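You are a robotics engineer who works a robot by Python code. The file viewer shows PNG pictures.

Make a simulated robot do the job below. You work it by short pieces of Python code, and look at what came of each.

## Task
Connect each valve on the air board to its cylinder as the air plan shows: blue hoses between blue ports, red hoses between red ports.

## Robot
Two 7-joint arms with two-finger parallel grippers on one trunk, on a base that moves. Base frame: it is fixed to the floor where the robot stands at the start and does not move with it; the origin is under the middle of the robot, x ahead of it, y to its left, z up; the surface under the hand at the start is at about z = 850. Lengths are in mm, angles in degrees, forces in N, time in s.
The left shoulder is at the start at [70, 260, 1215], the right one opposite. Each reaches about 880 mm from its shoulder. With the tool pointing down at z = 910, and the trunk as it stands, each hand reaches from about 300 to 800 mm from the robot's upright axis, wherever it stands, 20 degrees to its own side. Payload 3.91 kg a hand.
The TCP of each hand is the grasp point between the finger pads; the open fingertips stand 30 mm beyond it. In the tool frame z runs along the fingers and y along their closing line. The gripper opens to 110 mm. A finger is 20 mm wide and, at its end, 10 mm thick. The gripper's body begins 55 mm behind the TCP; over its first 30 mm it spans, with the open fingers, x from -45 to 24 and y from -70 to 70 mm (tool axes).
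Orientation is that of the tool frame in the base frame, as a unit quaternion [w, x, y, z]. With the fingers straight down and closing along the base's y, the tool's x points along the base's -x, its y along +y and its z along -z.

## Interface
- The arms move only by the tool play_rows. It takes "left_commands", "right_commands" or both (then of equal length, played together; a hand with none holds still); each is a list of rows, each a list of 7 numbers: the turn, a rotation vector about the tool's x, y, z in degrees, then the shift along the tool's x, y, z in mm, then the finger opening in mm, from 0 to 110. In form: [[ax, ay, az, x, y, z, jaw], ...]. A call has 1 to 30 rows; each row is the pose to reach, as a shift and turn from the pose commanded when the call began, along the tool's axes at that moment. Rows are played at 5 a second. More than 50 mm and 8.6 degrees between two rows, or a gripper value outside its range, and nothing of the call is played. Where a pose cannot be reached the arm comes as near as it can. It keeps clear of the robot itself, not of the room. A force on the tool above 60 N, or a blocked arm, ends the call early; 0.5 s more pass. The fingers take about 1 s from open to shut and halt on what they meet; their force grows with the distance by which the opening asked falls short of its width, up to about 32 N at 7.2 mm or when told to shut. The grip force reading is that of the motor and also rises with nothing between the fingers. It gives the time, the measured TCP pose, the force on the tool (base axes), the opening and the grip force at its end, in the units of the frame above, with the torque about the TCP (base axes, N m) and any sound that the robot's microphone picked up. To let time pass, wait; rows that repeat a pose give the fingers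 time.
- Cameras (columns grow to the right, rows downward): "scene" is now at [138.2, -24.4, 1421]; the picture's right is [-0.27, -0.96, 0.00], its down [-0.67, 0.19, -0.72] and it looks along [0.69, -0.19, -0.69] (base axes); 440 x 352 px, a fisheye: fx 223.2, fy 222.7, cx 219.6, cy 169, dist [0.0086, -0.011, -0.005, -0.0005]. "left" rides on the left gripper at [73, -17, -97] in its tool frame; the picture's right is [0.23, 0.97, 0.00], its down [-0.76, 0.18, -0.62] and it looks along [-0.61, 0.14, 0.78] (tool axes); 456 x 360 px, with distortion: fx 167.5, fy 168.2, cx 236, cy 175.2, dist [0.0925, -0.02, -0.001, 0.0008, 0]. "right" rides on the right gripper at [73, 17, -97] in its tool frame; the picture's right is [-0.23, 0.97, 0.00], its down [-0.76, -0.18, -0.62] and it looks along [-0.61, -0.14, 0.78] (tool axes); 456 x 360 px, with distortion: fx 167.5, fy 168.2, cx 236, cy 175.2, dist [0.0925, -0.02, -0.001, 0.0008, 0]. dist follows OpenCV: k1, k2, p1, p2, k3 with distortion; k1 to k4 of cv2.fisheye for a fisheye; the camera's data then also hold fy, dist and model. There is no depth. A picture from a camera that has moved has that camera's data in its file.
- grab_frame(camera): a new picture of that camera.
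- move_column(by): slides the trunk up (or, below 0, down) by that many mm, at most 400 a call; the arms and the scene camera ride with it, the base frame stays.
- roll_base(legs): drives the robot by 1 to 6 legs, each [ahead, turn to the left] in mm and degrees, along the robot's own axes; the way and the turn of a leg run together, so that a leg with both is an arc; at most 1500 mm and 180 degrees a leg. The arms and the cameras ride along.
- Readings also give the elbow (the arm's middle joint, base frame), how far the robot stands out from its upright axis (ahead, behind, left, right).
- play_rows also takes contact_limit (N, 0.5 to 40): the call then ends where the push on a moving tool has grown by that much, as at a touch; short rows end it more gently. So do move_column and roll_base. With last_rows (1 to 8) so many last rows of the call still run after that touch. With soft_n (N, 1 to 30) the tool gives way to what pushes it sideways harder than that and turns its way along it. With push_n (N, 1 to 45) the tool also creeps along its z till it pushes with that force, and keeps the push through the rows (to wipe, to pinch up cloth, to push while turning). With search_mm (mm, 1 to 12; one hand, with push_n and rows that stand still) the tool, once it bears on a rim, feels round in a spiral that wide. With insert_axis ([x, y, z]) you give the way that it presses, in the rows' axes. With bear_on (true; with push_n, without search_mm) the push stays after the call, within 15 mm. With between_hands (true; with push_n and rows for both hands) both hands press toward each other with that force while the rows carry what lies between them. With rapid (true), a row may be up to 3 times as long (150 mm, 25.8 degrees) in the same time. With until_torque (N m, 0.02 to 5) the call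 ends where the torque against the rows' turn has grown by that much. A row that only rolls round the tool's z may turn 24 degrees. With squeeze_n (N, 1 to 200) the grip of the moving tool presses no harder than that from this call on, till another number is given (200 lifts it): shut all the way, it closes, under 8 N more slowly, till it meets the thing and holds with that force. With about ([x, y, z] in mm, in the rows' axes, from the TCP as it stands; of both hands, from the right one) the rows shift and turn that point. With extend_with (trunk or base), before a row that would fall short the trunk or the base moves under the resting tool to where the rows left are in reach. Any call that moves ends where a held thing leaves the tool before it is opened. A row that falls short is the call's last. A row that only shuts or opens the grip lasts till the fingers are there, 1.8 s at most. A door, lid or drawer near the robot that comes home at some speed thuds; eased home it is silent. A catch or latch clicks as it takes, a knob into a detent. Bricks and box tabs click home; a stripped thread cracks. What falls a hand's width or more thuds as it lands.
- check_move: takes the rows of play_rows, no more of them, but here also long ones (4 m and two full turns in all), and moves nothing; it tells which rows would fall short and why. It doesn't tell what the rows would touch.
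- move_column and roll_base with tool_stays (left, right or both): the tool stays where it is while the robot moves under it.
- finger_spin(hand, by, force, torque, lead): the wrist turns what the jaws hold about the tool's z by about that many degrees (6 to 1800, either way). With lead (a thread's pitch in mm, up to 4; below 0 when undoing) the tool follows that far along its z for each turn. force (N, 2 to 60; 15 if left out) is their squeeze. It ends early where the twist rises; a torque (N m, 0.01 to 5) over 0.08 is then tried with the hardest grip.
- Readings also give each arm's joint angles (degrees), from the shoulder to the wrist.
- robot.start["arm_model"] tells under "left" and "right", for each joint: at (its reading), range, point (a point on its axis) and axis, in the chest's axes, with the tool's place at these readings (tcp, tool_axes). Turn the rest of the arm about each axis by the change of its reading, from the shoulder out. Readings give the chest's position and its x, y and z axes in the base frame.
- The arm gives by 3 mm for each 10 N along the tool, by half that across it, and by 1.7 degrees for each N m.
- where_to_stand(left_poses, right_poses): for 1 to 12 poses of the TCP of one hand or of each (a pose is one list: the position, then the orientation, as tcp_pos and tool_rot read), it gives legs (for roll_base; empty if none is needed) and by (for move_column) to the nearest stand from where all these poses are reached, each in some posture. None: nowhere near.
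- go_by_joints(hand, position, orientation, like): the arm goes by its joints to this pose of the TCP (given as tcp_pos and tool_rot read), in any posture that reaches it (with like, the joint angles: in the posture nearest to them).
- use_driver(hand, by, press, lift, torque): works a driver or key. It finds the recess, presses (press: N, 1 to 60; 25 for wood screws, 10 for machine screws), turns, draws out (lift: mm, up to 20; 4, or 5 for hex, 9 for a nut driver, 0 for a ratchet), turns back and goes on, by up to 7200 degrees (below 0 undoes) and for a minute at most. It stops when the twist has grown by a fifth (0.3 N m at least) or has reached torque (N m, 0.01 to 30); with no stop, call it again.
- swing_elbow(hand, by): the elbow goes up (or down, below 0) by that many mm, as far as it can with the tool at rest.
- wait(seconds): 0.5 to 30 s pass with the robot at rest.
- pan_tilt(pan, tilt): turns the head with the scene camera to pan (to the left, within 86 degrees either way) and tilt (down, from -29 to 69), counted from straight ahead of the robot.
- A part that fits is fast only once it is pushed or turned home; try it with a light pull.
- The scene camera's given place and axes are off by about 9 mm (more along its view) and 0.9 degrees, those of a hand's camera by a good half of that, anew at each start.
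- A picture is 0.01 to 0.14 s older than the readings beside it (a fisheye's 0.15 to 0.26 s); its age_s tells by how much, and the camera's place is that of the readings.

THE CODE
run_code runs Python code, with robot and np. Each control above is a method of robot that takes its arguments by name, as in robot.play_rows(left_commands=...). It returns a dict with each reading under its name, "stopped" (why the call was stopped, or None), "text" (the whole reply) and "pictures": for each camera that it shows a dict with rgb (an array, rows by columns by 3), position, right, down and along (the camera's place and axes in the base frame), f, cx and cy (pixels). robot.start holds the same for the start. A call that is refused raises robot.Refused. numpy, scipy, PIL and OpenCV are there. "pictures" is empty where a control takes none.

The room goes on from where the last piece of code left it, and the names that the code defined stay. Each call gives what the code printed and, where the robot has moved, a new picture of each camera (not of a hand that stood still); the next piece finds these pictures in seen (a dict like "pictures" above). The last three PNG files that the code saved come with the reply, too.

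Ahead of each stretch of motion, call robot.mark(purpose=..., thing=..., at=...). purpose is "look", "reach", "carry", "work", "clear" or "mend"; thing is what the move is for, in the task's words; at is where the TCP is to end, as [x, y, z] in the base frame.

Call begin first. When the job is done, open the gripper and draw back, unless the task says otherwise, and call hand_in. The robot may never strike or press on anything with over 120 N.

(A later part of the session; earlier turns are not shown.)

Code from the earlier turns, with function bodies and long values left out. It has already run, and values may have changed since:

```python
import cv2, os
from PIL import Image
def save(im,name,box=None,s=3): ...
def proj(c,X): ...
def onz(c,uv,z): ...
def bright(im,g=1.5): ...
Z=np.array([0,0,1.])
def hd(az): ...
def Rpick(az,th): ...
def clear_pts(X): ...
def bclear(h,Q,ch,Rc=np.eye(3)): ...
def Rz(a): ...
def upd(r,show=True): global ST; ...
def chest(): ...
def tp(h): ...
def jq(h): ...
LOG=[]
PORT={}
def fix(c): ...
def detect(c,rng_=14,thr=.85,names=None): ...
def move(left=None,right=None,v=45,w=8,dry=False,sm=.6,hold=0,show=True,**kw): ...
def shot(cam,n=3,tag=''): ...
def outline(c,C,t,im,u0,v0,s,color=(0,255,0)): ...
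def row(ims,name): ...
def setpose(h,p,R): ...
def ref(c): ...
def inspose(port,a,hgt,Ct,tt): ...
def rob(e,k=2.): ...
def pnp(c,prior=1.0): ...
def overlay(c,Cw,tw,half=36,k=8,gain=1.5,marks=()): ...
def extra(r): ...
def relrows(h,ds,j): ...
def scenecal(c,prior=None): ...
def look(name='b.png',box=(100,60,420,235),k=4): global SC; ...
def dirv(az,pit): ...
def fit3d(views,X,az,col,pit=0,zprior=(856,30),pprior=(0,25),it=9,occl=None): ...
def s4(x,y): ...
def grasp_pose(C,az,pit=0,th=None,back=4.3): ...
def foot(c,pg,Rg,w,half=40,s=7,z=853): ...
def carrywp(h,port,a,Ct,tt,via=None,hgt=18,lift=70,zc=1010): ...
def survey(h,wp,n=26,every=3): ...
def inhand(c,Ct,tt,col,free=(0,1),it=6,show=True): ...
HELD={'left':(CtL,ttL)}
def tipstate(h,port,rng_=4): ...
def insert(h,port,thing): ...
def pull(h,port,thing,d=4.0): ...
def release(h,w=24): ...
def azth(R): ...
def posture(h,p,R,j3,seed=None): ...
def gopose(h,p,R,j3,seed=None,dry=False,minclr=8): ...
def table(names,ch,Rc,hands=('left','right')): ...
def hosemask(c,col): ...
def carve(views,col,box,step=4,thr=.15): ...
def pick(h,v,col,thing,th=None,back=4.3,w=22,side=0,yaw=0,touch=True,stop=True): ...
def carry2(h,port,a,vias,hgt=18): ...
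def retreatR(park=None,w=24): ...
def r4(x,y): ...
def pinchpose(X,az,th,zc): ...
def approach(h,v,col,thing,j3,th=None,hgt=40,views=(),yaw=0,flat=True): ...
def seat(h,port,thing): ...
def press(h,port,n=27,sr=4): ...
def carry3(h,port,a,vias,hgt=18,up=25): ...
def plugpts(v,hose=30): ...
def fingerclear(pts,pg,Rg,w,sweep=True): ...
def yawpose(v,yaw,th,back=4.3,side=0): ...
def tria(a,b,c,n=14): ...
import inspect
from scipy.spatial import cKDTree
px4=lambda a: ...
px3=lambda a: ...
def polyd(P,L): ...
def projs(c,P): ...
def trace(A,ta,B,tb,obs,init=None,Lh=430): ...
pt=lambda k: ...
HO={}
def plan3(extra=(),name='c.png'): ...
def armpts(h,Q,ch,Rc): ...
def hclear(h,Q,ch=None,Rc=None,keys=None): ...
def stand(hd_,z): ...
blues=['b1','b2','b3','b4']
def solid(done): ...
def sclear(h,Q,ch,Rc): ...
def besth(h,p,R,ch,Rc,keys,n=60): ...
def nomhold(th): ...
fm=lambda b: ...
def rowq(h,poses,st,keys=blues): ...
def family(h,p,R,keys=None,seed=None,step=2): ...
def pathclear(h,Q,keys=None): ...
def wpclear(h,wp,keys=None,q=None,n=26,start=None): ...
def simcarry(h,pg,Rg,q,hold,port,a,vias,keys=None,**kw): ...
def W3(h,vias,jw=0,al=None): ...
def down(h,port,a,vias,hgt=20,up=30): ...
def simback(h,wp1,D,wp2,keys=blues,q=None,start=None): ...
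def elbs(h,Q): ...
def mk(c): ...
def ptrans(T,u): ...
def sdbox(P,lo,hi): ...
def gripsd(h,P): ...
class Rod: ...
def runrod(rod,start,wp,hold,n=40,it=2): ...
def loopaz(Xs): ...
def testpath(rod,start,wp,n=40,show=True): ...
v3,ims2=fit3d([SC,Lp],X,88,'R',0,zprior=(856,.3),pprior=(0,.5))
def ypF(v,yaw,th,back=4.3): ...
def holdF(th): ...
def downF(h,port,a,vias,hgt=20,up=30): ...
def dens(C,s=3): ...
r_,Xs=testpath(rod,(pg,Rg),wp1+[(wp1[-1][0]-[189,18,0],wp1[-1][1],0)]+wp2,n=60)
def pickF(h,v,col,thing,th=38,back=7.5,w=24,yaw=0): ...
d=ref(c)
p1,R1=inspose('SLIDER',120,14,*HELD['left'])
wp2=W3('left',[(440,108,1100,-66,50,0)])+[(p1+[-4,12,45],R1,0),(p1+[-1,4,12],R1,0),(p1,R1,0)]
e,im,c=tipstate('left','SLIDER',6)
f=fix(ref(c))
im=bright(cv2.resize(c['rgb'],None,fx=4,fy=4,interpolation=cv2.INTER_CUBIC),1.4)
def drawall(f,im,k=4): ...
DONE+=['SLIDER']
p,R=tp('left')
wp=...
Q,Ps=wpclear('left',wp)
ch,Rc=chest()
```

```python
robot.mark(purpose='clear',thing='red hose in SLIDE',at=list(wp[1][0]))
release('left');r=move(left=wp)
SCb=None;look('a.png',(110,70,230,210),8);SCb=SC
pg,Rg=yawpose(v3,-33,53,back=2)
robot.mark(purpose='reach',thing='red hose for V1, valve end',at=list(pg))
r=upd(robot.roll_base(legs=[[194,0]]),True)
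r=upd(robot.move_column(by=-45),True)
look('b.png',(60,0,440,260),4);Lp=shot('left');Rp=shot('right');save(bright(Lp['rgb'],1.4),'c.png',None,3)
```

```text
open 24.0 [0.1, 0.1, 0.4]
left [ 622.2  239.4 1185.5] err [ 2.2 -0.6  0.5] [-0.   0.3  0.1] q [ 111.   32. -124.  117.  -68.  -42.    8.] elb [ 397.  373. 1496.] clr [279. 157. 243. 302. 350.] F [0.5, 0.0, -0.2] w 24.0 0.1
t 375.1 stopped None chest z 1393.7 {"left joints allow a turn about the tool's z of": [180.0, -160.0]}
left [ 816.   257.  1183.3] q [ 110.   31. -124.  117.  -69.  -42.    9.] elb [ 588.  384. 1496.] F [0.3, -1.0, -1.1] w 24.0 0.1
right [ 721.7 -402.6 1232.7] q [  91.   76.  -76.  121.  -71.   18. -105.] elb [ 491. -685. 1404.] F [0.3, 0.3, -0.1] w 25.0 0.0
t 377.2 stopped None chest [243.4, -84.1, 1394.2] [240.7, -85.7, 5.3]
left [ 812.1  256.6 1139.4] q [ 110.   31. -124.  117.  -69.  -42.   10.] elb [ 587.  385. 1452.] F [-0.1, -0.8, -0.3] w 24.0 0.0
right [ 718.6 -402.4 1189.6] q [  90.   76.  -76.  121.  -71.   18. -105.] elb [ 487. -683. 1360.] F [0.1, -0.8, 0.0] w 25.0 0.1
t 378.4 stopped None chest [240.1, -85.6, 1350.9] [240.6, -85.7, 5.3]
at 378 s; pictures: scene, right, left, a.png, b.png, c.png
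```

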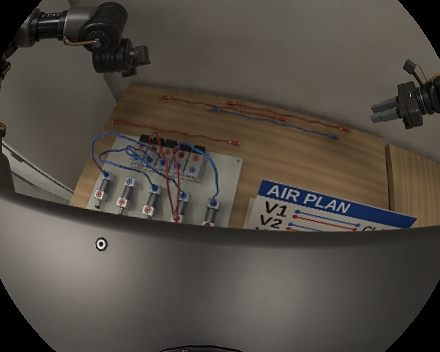

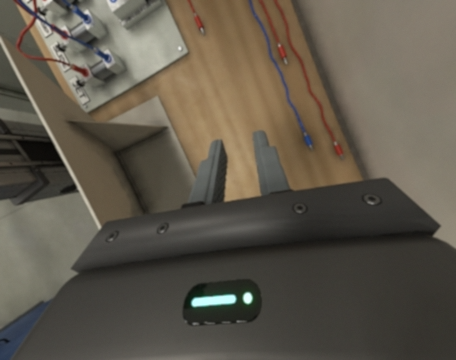

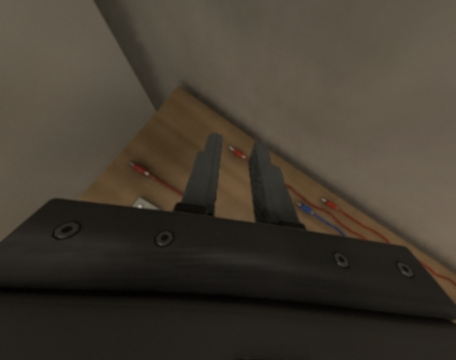

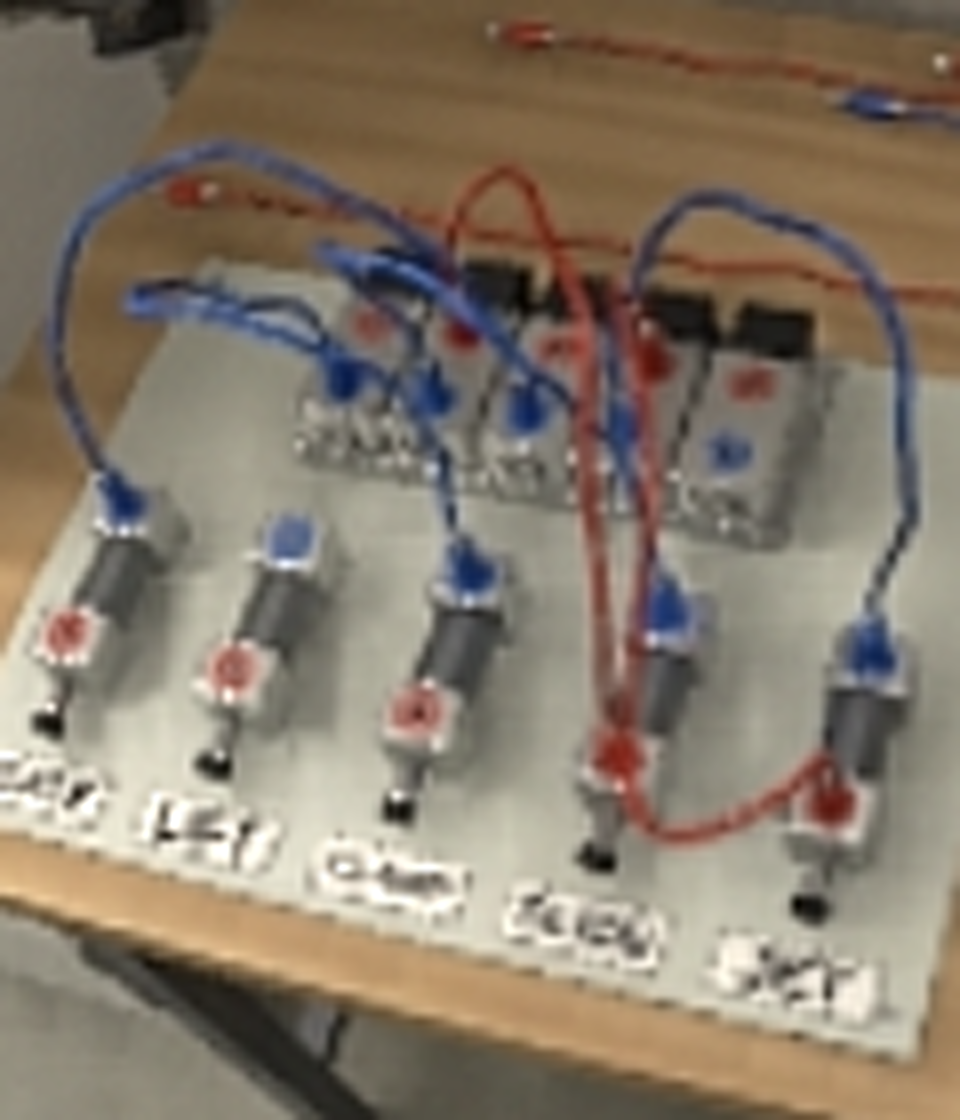

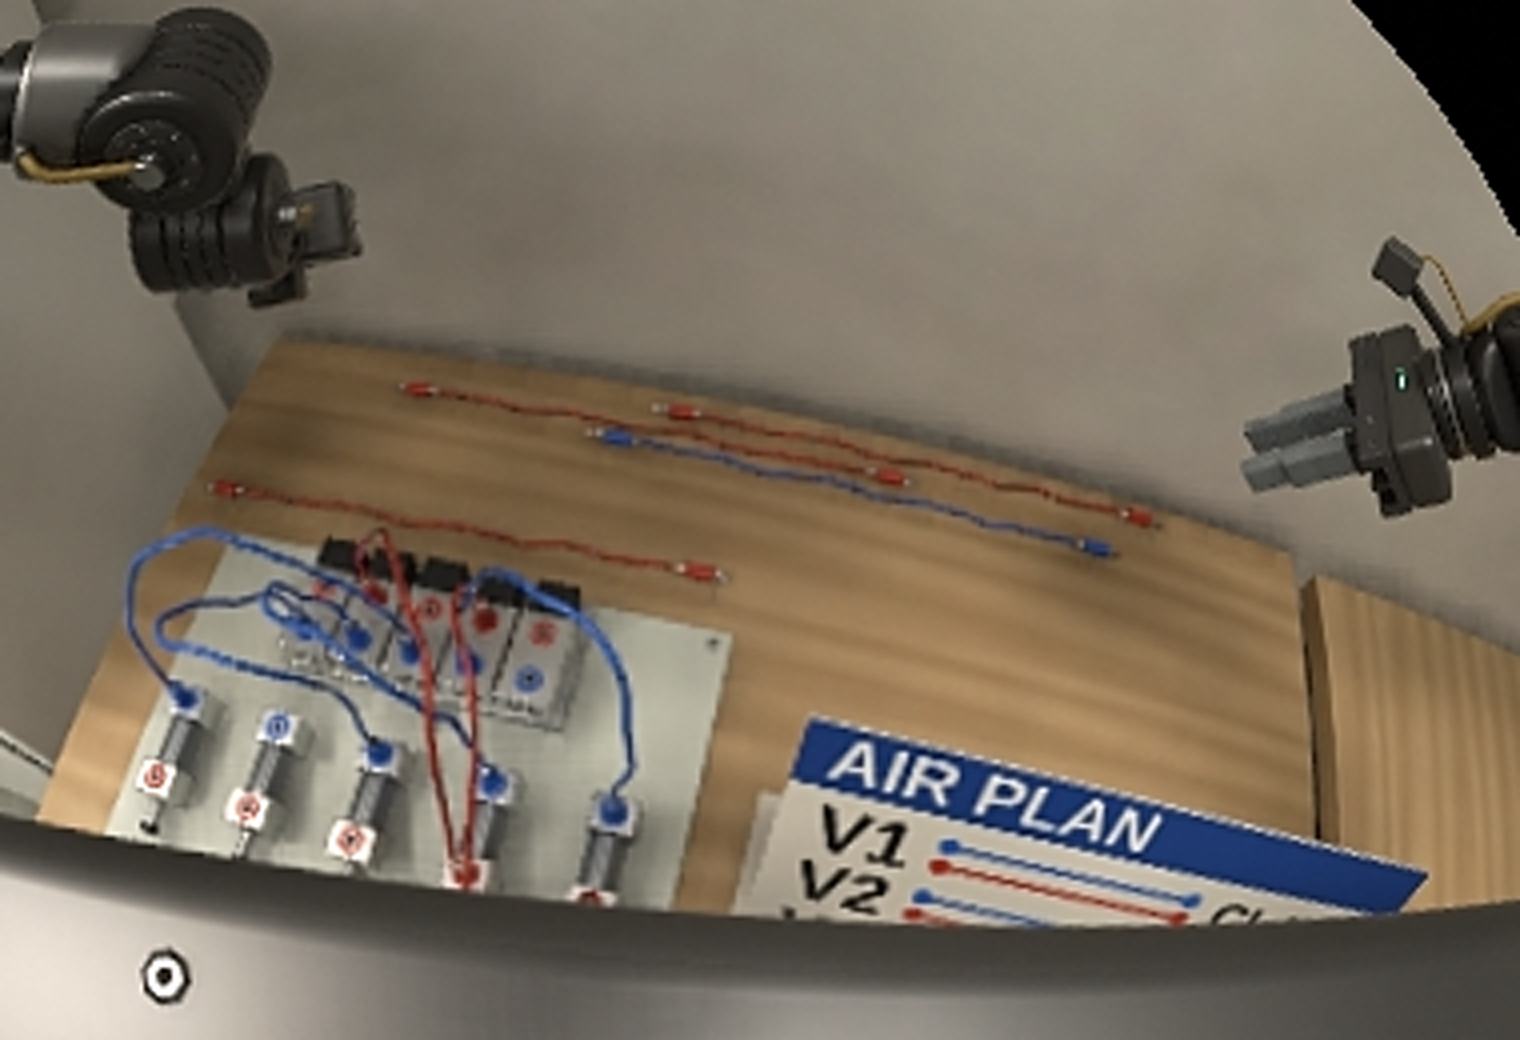

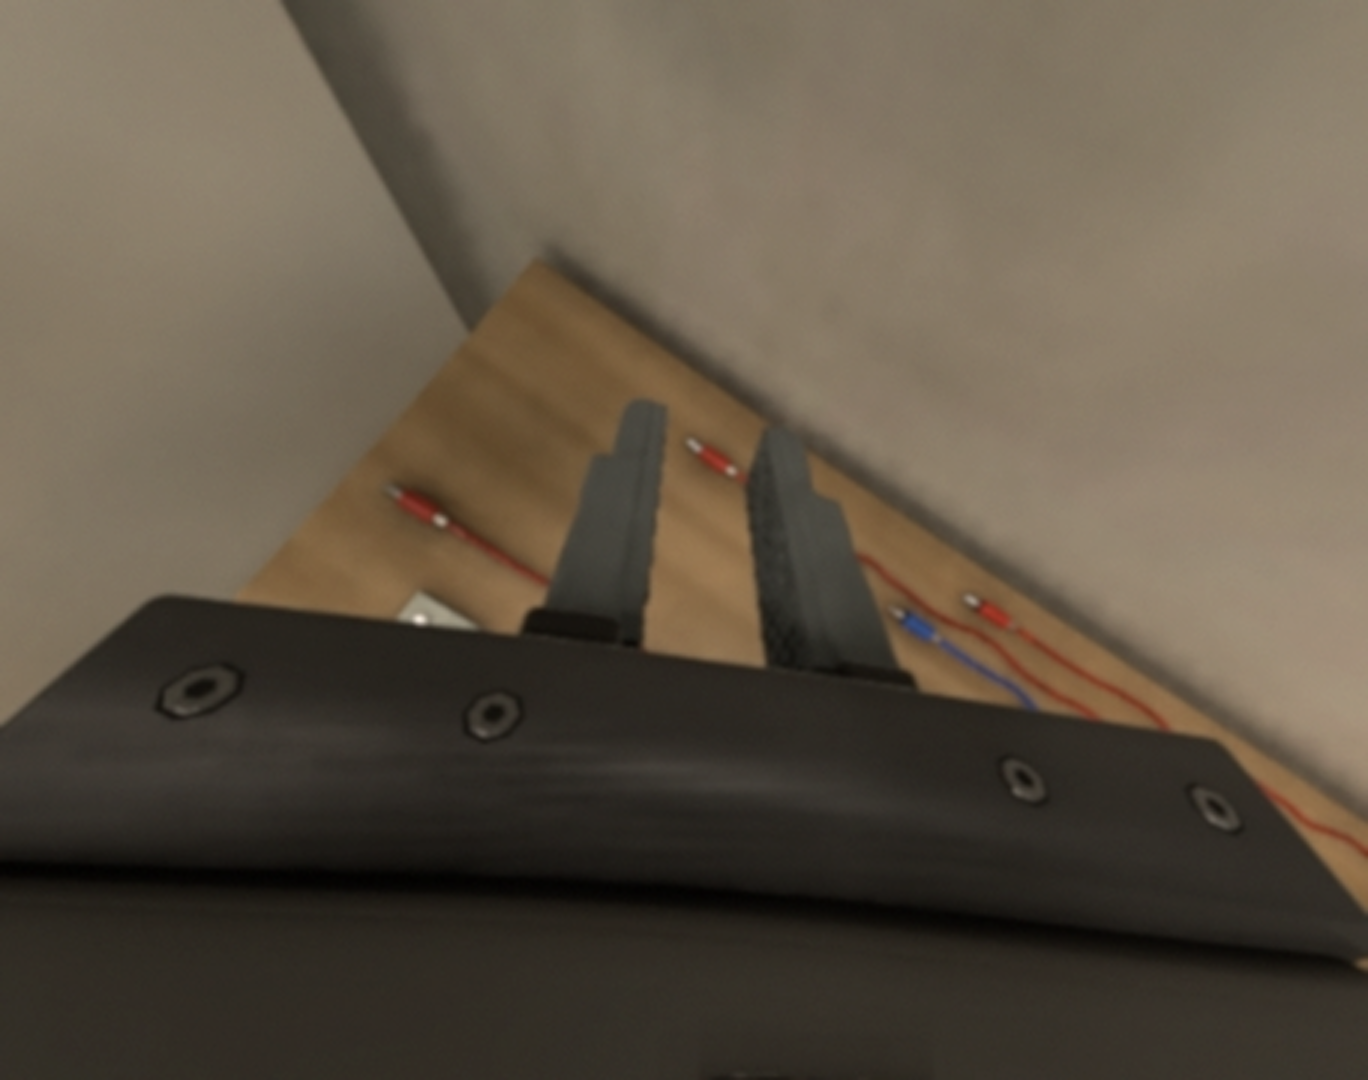

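```python
v3,ims=fit3d([SC,Lp],v3[:3],86,'R',0,zprior=(856,.3),pprior=(0,.5));row(ims,'a.png')
fL=fix(Lp);E=onz(fL,px3([(545,258),(640,322),(860,478),(1000,577),(1200,712),(1330,805)]),849.5);print(E.round(),(950+.061*E[:,1]-E[:,0]).round(1))
fR=fix(ref(Rp));E=onz(fR,np.array([(300,10),(322,70),(345,130)],float),849.5);print(E.round())
pg,Rg=yawpose(v3,-33,53,back=2)
Q,_=wpclear('left',[((tp('left')[0]+pg)/2+[-10,0,25],Rpick(40,51),32),(pg+[0,0,40],Rg,32),(pg,Rg,32)]);print(Q[::5].round())
for j3 in (-100,-110):
    qa=posture('left',pg+[0,0,40],Rg,j3);pathclear('left',np.linspace(jq('left'),qa,20));wpclear('left',[(pg,Rg,24)],q=qa,n=5,start=(pg+[0,0,40],Rg))
```

```text
plug [923.3 256.  856.   86.7  -0. ] sd [0.3 0.3 0.3 1.8 0.5] fit [0.121, 0.068]
[[ 996.  454.  850.]
 [ 994.  366.  850.]
 [ 979.  138.  850.]
 [ 966.  -10.  850.]
 [ 952. -214.  850.]
 [ 939. -348.  850.]] [-18.1 -21.5 -20.3 -16.8 -14.9  -9.9]
[[ 964. -163.  850.]
 [ 955. -301.  850.]
 [ 944. -453.  850.]]
ok  clr [223. 124. 145.  19.] so 21 jm [ 60.  18.  14.  28.   9.  71. 143.] {'b3': (53, 25), 'b1': (66, 25), 'b2': (43, 25), 'b4': (73, 25), 'r2': (59, 25), 'r4': (116, 25)} of 26 q [  69.   -5. -133.   30.  -58.  -32.   11.]
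[[ 110.   31. -125.  116.  -69.  -43.   11.]
 [ 102.   22. -127.  105.  -74.  -44.   24.]
 [  94.   14. -128.   91.  -75.  -43.   29.]
 [  86.    8. -129.   73.  -71.  -41.   26.]
 [  78.    1. -131.   51.  -65.  -36.   20.]
 [  69.   -5. -133.   30.  -58.  -32.   11.]]
  clr [277. 120. 173.  10.] so 61 jm [ 60.  29.  22.  27.  15.  57. 162.] {'b3': (44, 19), 'b1': (67, 19), 'b2': (69, 19), 'b4': (120, 19), 'r2': (93, 19), 'r4': (139, 19)} of 20 q [  68.    6. -101.   44.  -61.  -58.   -5.]
ok  clr [253. 279. 158.  19.] so 21 jm [102.  26.  42.  34.  24.  57. 161.] {'b3': (23, 4), 'b1': (47, 4), 'b2': (38, 4), 'b4': (89, 4), 'r2': (61, 4), 'r4': (121, 4)} of 5 q [  65.    3. -105.   36.  -51.  -55.  -11.]
  clr [269. 120. 170.  14.] so 61 jm [ 60.  27.  22.  27.  15.  65. 162.] {'b3': (59, 19), 'b1': (79, 19), 'b2': (74, 19), 'b4': (119, 19), 'r2': (96, 19), 'r4': (139, 19)} of 20 q [  71.    4. -111.   43.  -63.  -50.    3.]
ok  clr [243. 294. 154.  19.] so 21 jm [ 99.  23.  33.  31.  22.  65. 169.] {'b3': (35, 4), 'b1': (55, 4), 'b2': (41, 4), 'b4': (85, 4), 'r2': (61, 4), 'r4': (121, 4)} of 5 q [  67.    0. -114.   33.  -55.  -47.   -3.]
at 378 s; pictures: a.png
```

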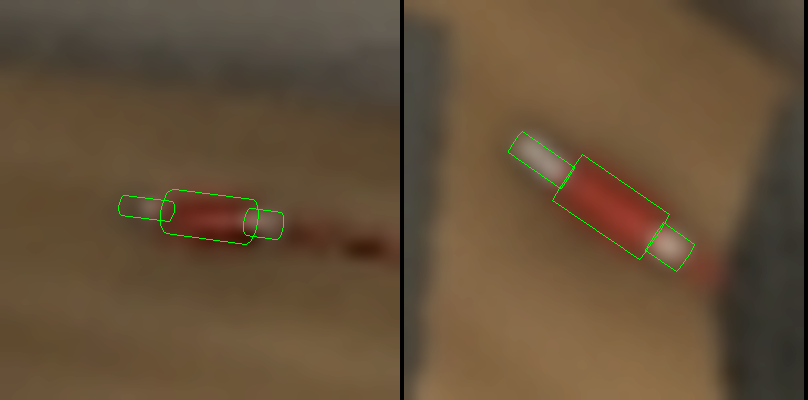

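```python
cands=[c_ for c_ in LOG if c_['cam']!='scene' and c_['tp'][0][0]>760 and c_['tp'][0][2]<930]
ims=[]
for c_ in (cands[-5],[c_ for c_ in cands if c_['cam']=='right'][-1]):
    f=fix(c_);im=bright(cv2.resize(c_['rgb'],None,fx=3,fy=3,interpolation=cv2.INTER_CUBIC),1.7);y0=c_['tp'][0][1];print(c_['tp'][0])
    for x0,col in ((950,(255,255,0)),(970,(0,255,0))):
        for y in np.arange(y0-40,y0+200,20):
            u=proj(f,np.array([x0+.061*y,y,849.5]));cv2.circle(im,tuple(int(a) for a in (u+.5)*3),2,col,-1)
    ims.append(im[:800,650:])
row(ims,'a.png')
```

```text
[875.8 291.4 876.8]
[ 782.9 -183.9  875.9]
at 378 s; pictures: a.png
```

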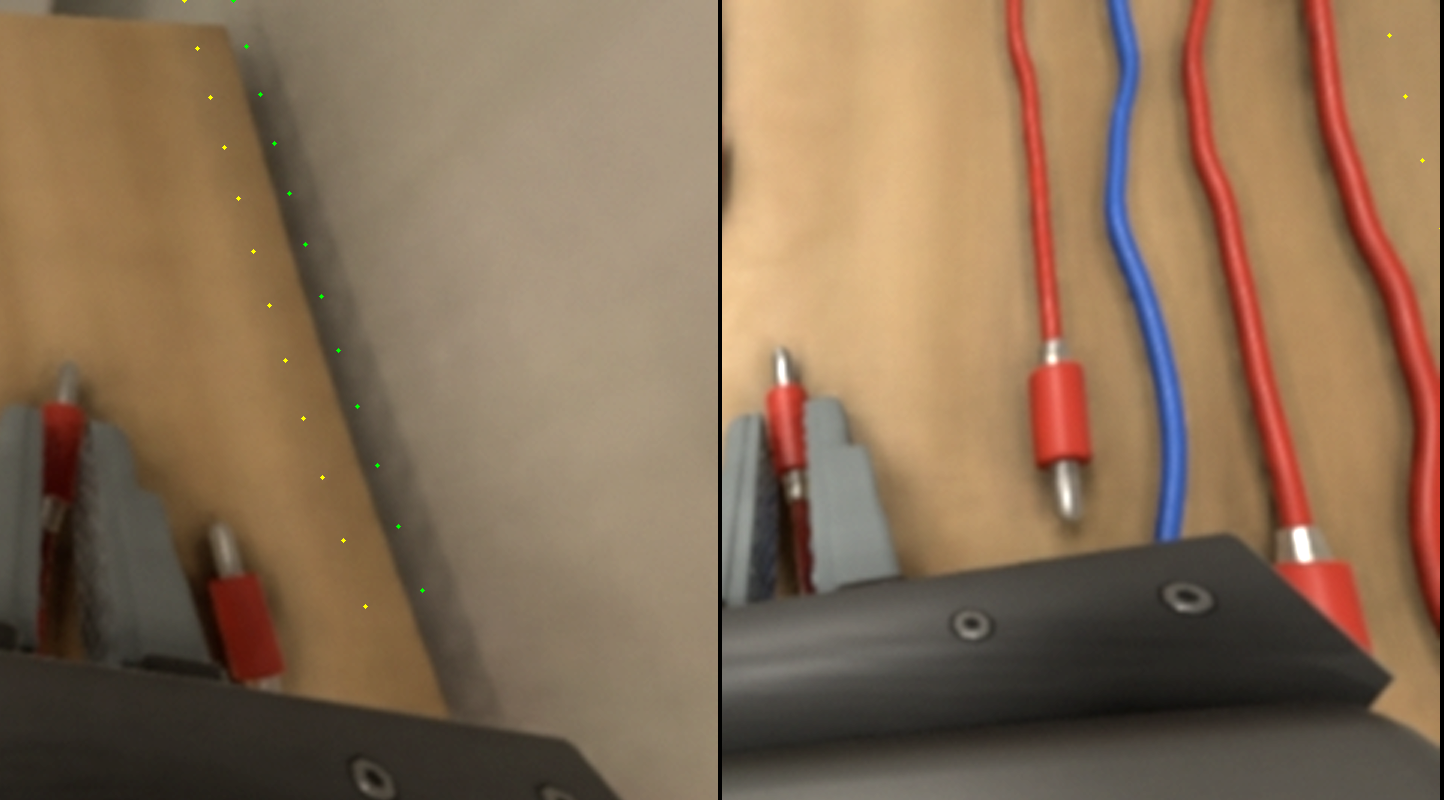

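```python
exec(inspect.getsource(clear_pts).replace('dw=950+','dw=965+'))
pg,Rg=yawpose(v3,-25,53,back=2)
qa=posture('left',pg+[0,0,40],Rg,-112);Qp=np.linspace(jq('left'),qa,20);pathclear('left',Qp);wpclear('left',[(pg,Rg,24)],q=qa,n=5,start=(pg+[0,0,40],Rg))
wp=[((tp('left')[0]+pg)/2+[-10,0,25],Rpick(42,51),28),(pg+[0,0,40],Rg,28)]
Q,_=wpclear('left',wp+[(pg,Rg,28)]);print(Q[::5].round())
```

```text
clr [225. 120. 148.   7.] so 61 jm [ 60.  18.  22.  22.  15.  71. 162.] {'b3': (66, 19), 'b1': (78, 19), 'b2': (54, 19), 'b4': (83, 19), 'r2': (73, 19), 'r4': (144, 19)} of 20 q [  69.   -5. -113.   24.  -64.  -44.    2.]
ok  clr [177. 329. 122.  21.] so 21 jm [101.  13.  34.   5.  21.  69. 154.] {'b3': (53, 4), 'b1': (55, 4), 'b2': (19, 4), 'b4': (30, 4), 'r2': (26, 4), 'r4': (99, 4)} of 5 q [  62.  -10. -105.    7.  -47.  -46.  -18.]
ok  clr [164. 124. 118.  21.] so 21 jm [ 60.  10.  14.   3.   7.  70. 140.] {'b3': (55, 25), 'b1': (56, 25), 'b2': (19, 25), 'b4': (26, 23), 'r2': (24, 25), 'r4': (98, 25)} of 26 q [  62.  -10. -106.    5.  -47.  -45.  -18.]
[[ 110.   31. -125.  116.  -69.  -43.   11.]
 [ 102.   21. -127.  105.  -75.  -44.   25.]
 [  94.   13. -128.   90.  -77.  -42.   32.]
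 [  86.    6. -129.   69.  -75.  -38.   30.]
 [  75.   -4. -131.   38.  -69.  -31.   20.]
 [  62.  -10. -106.    5.  -47.  -45.  -18.]]
at 378 s; pictures: none, as the robot has not moved
```

```python
pg,Rg=yawpose(v3,-30,53,back=2)
qa=posture('left',pg+[0,0,40],Rg,-108);Qp=np.linspace(jq('left'),qa,20);pathclear('left',Qp);wpclear('left',[(pg,Rg,24)],q=qa,n=5,start=(pg+[0,0,40],Rg))
assert bclear('left',Qp,*chest())[0][:,4].min()>12
robot.mark(purpose='reach',thing='red hose for V1, valve end',at=list(pg))
gopose('left',pg+[0,0,40],Rg,-108)
c=shot('left');detect(c,4);d=ref(c);setpose('left',*d['tp'])
v,ims=fit3d([d,Lp],v3[:3],v3[3],'R',0,zprior=(856,.3),pprior=(0,.5))
pg,Rg=yawpose(v,-30,53,back=2);row(ims+[foot(d,pg,Rg,30,36,6)],'c.png')
```

```text
clr [257. 120. 164.  20.] so 61 jm [ 60.  25.  22.  27.  15.  65. 162.] {'b3': (57, 19), 'b1': (76, 19), 'b2': (66, 19), 'b4': (111, 19), 'r2': (91, 19), 'r4': (146, 19)} of 20 q [  70.    2. -109.   37.  -64.  -50.    2.]
ok  clr [228. 309. 145.  29.] so 21 jm [100.  21.  36.  24.  21.  65. 166.] {'b3': (36, 4), 'b1': (53, 4), 'b2': (32, 4), 'b4': (69, 4), 'r2': (53, 4), 'r4': (115, 4)} of 5 q [  65.   -2. -111.   26.  -54.  -47.   -6.]
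goto left [  70.    2. -109.   37.  -64.  -50.    2.] elb [ 639.  195. 1213.] minclr [257. 120. 164. 110.  21.] path [[873.0, 247.0, 1106.0], [924.0, 237.0, 1047.0], [935.0, 235.0, 975.0]]
left [914.1 237.8 915.2] q [  70.    2. -108.   37.  -63.  -51.    0.] elb [635.3, 194.7, 1210.6] F [0.3, -0.5, -0.1] t 381.0 None None
plug [923.7 255.7 856.   87.4  -0.1] sd [0.1 0.1 0.3 0.5 0.5] fit [0.099, 0.079]
at 381 s; pictures: scene, left, c.png
```

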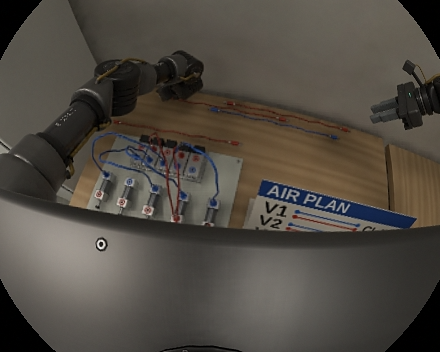

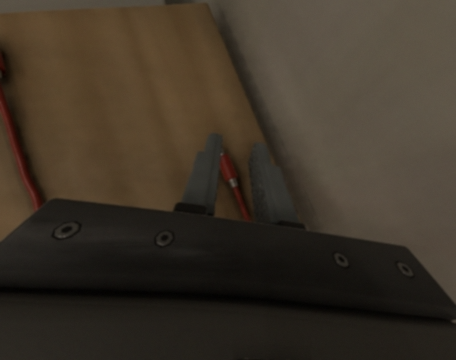

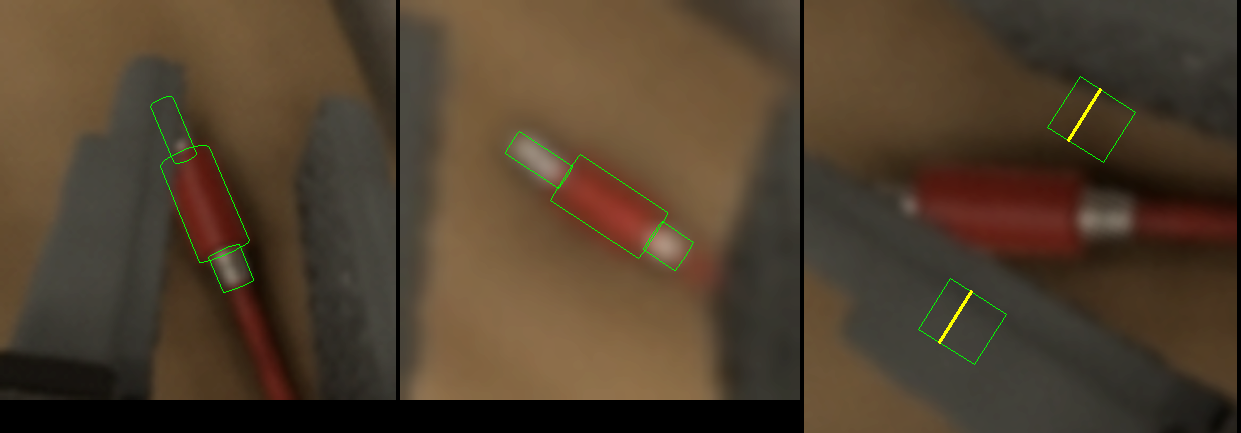

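```python
c2=pick('left',v,'R','red hose for V1, valve end',th=53,back=1.3,w=30,yaw=-30)
print(jq('left').round(),chest()[0])
```

```text
before descent, off by [-1.6  0.6  0.2]
down, off by [ 1.2 -0.3  0.6] touch
left jaw 11.0 31.6 F [-0.2, -0.4, 0.0] None
depth off nominal -0.7
in hand: along 5.2 side -0.1 fit 0.14
held [-1.7 -0.1 31.3] alpha 36.8 finger corner to sleeve end 6.1
[  65.   -3. -109.   22.  -52.  -48.  -10.] [ 240.1  -85.8 1350.7]
at 385 s; pictures: scene, left, a.png
```

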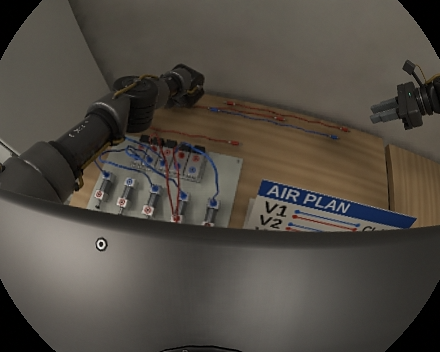

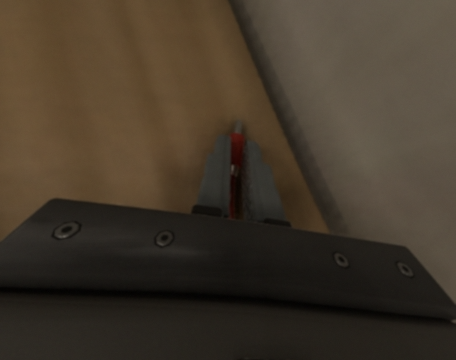

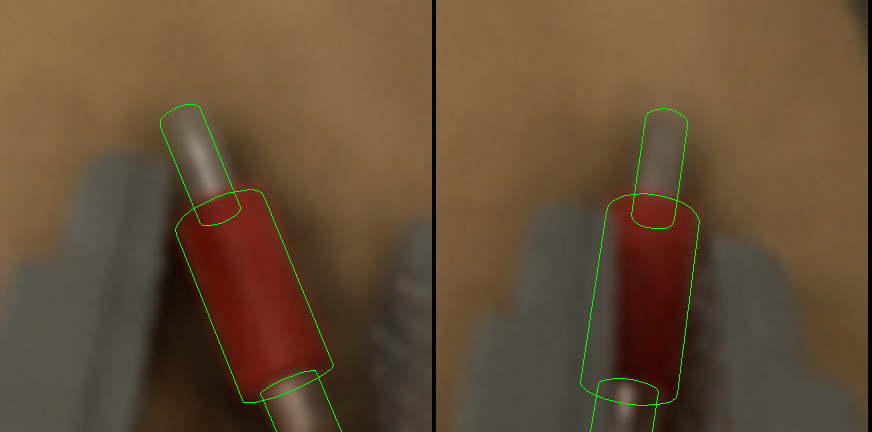

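```python
for vias,a in (([(885,240,1000,42,50,12),(850,225,1075,0,44,60),(780,215,1075,-70,38,130),(715,250,1030,-125,0,172)],-140),
               ([(885,240,1000,42,50,12),(850,215,1075,0,44,60),(780,210,1075,-80,38,130),(705,265,1035,-140,0,172)],-145)):
    wp=carry3('left','V1R',a,vias,hgt=18,up=20);Q,Ps=wpclear('left',wp);elbs('left',Q)
```

```text
ok  clr [242.  29. 155.  29.] so 38 jm [ 85.  23.  37.  30.   5.  60. 150.] {'b3': (44, 0), 'b1': (37, 25), 'b2': (49, 0), 'b4': (90, 0), 'r2': (45, 25), 'r4': (133, 0)} of 26 q [  81.   36. -108.   73.  -79.   35.  -22.]
   elbows [(528, 469, 1310, 37), (515, 479, 1307, 29), (533, 465, 1312, 41), (569, 430, 1318, 74), (583, 409, 1294, 95)]
ok  clr [243.  38. 155.  29.] so 39 jm [ 82.  23.  36.  30.   1.  60. 143.] {'b3': (45, 0), 'b1': (38, 25), 'b2': (49, 0), 'b4': (91, 0), 'r2': (44, 25), 'r4': (134, 25)} of 26 q [  83.   34. -111.   71.  -80.   36.  -27.]
   elbows [(532, 466, 1312, 41), (529, 468, 1311, 38), (553, 448, 1324, 57), (589, 408, 1332, 95), (594, 395, 1297, 108)]
at 385 s; pictures: none, as the robot has not moved
```

```python
wp=carry3('left','V1R',-125,[(885,240,1000,40,52,12),(850,220,1075,-5,48,60),(785,205,1075,-72,42,130),(712,255,1030,-118,0,172)],hgt=18,up=20);Q,Ps=wpclear('left',wp)
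robot.mark(purpose='carry',thing='red hose to V1',at=list(wp[-1][0]))
assert bclear('left',Q,*chest())[0][:,1].min()>12
r=move(left=wp)
e,im,c=tipstate('left','V1R',6);row([im],'a.png');look('b.png',(60,0,440,260),4)
```

```text
ok  clr [243.  29. 155.  29.] so 38 jm [ 83.  23.  37.  30.  10.  58. 153.] {'b3': (44, 0), 'b1': (34, 25), 'b2': (49, 0), 'b4': (91, 0), 'r2': (47, 25), 'r4': (134, 0)} of 26 q [  82.   44. -108.   81.  -67.   34.   -3.]
left [672.4 262.9 969.8] err [-1.  -0.2 -1.6] [ 0.1 -0.4  0.1] q [  82.   44. -109.   82.  -66.   34.   -3.] elb [ 549.  448. 1302.] clr [372.  56. 272. 202. 196.] F [1.0, 0.2, 0.0] w 10.8 32.0
t 389.3 stopped None chest z 1351.6 {"left joints allow a turn about the tool's z of": [180.0, -180.0]}
tip-port [ 0.1 -0.2 16.8] tilt [0.01, -0.0] marks ['V1R', 'LIFTB']
at 390 s; pictures: scene, left, a.png, b.png
```

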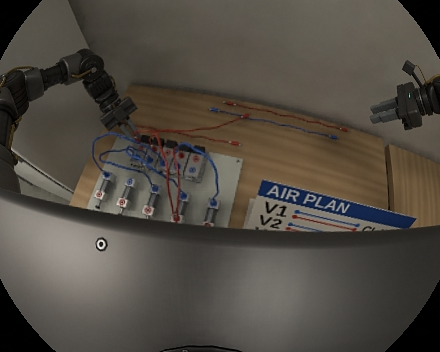

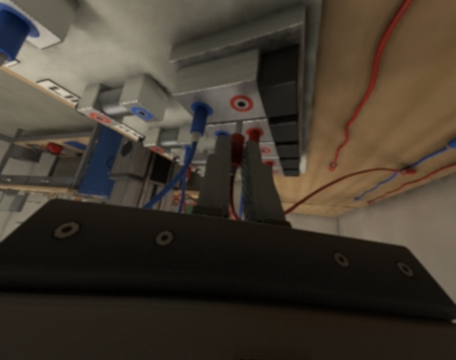

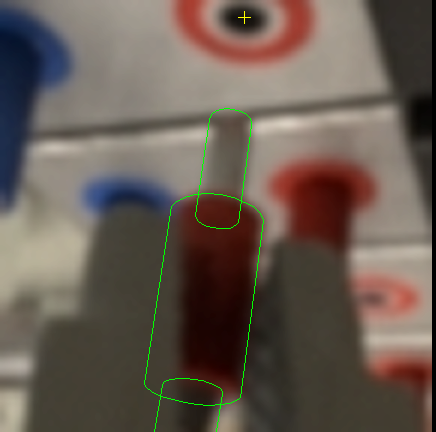

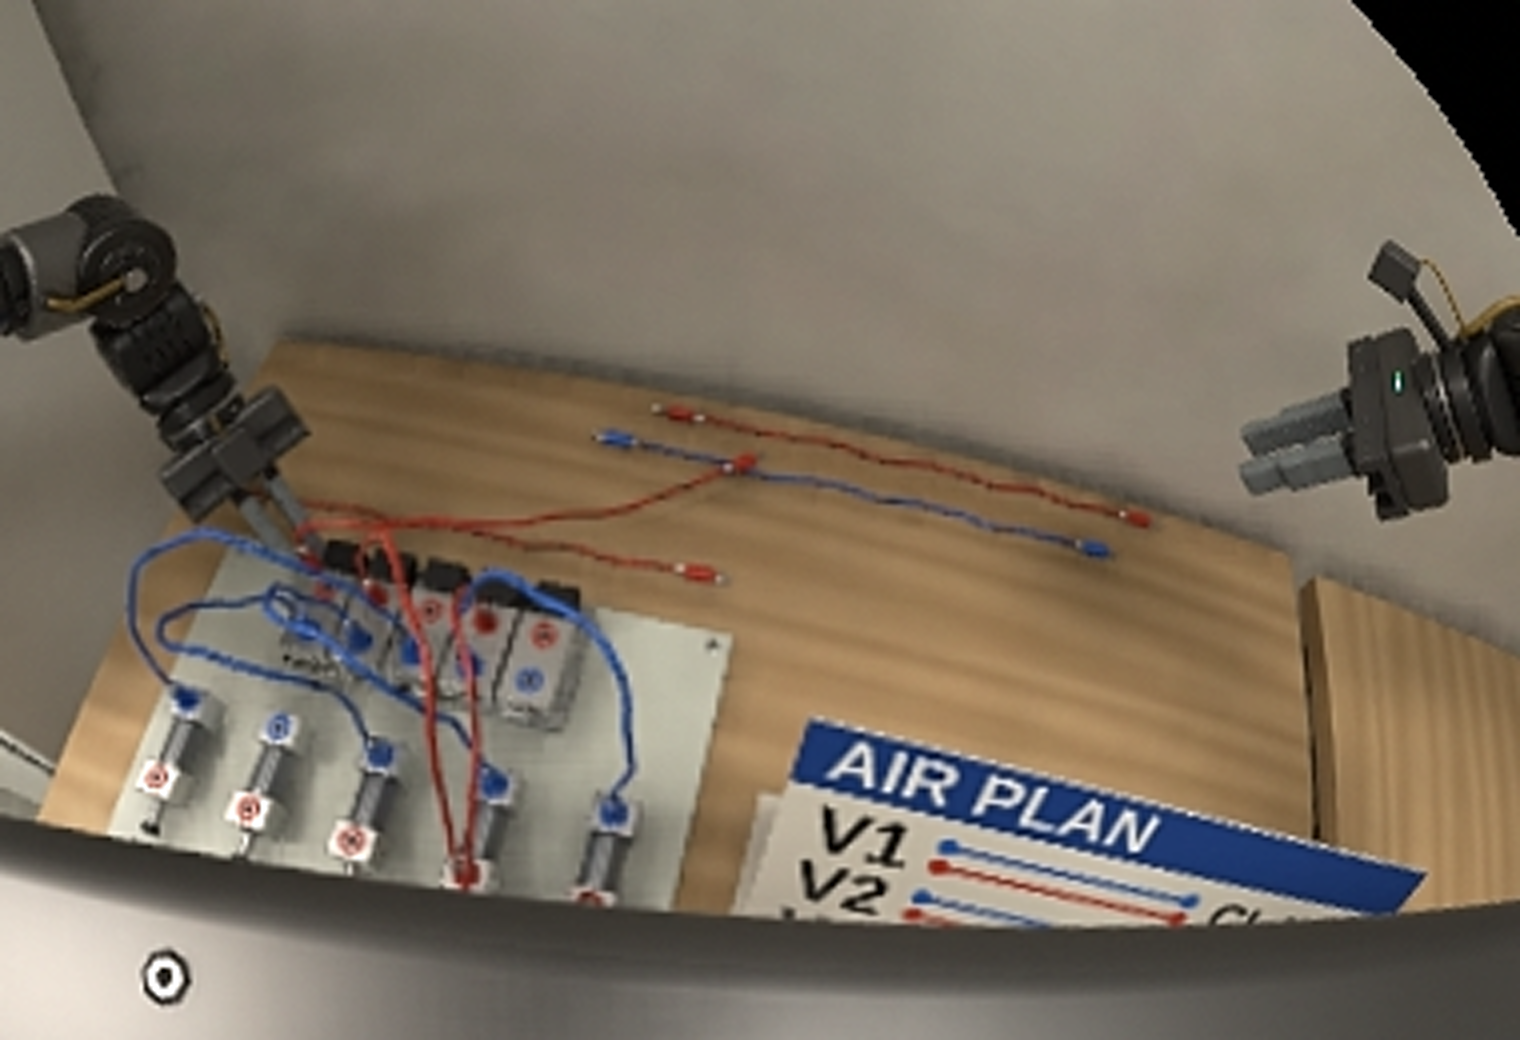

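```python
p,R=tp('left');p1,R1=inspose('V1R',-125,16,*HELD['left'])
wp=[(p+[0,25,30],R,0),(p+[-4,58,48],Rz(-8)@R,0),(p+[-4,60,48],Rz(-8)@R,0),(p1+[0,10,25],R1,0),(p1,R1,0)]
Q,Ps=wpclear('left',wp,n=14)
assert bclear('left',Q,*chest())[0][:,1].min()>10
robot.mark(purpose='mend',thing='red hose, far plug off the blue hose',at=list(p1))
r=move(left=wp,v=22,sm=.3)
e,im,c=tipstate('left','V1R',6);row([im],'a.png');look('b.png',(60,60,360,200),5)
```

```text
ok  clr [372.  50. 271. 187.] so 100 jm [ 81.  66.  33.  62.  11.  75. 158.] {'b3': (44, 1), 'b1': (33, 13), 'b2': (63, 13), 'b4': (146, 13), 'r2': (47, 13), 'r4': (138, 13)} of 14 q [  82.   43. -109.   81.  -66.   35.   -3.]
left [673.2 262.3 970. ] err [-0.2 -0.8  0.6] [0.4 0.2 0. ] q [  83.   44. -112.   82.  -65.   35.   -2.] elb [ 551.  448. 1303.] clr [369.  59. 272. 202. 193.] F [-0.1, 0.6, -0.2] w 10.8 31.9
t 391.9 stopped None chest z 1348.9 {"left joints allow a turn about the tool's z of": [180.0, -180.0]}
tip-port [-0.5  0.4 17.5] tilt [-0.0, 0.01] marks ['V1R', 'LIFTB']
at 392 s; pictures: scene, a.png, b.png
```

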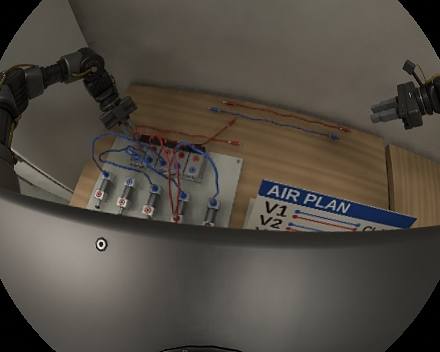

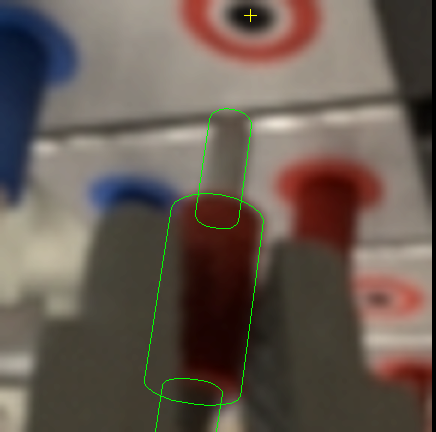

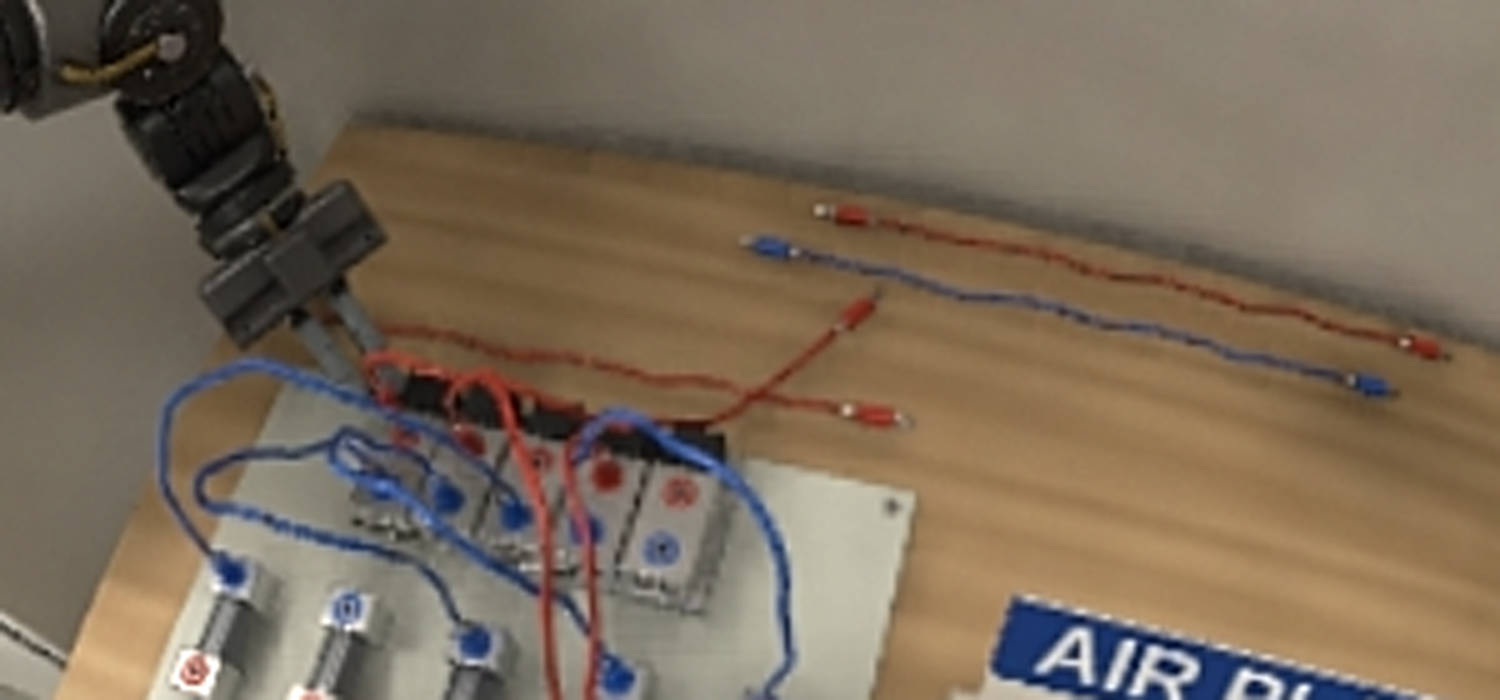

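```python
ok=seat('left','V1R','red hose')
look('b.png',(60,0,440,260),4);Rp=shot('right');detect(Rp,6);dR=ref(Rp);Lp=shot('left');detect(Lp,4);dL=ref(Lp)
save(bright(Rp['rgb'],1.4),'c.png',(0,0,456,200),3)
```

```text
tip-port [-0.5  0.5 17.6] tilt [-0.0, 0.01] marks ['V1R', 'LIFTB']
tip-port [ 0.7 -0.8  3.4] tilt [-0.0, 0.01] marks ['V1R']
{'left_mean force': [-0.13, 1.91, 7.49], 'right_mean force': [-0.09, -0.03, 0.06], 'the left tool went since the first touch': [1.3, 1.6, -11.0], 'heard': 'snap'} | stopped in row 3 (left hand): it sank and bears again, or is held from two sides; the commanded pose is now the measured one 398.4 [-1.0, -2.6, 3.3] 10.8
tip-port [ -1.2  -0.2 -14.8] tilt [-0.04, -0.04] marks []
pull [-3.19, -3.84, -5.04] [-2.9, -3.6, -5.0] None None
tip-port [ -1.9   0.7 -14.7] tilt [-0.04, -0.04] marks []
holds
at 399 s; pictures: scene, left, a.png, b.png, c.png
```

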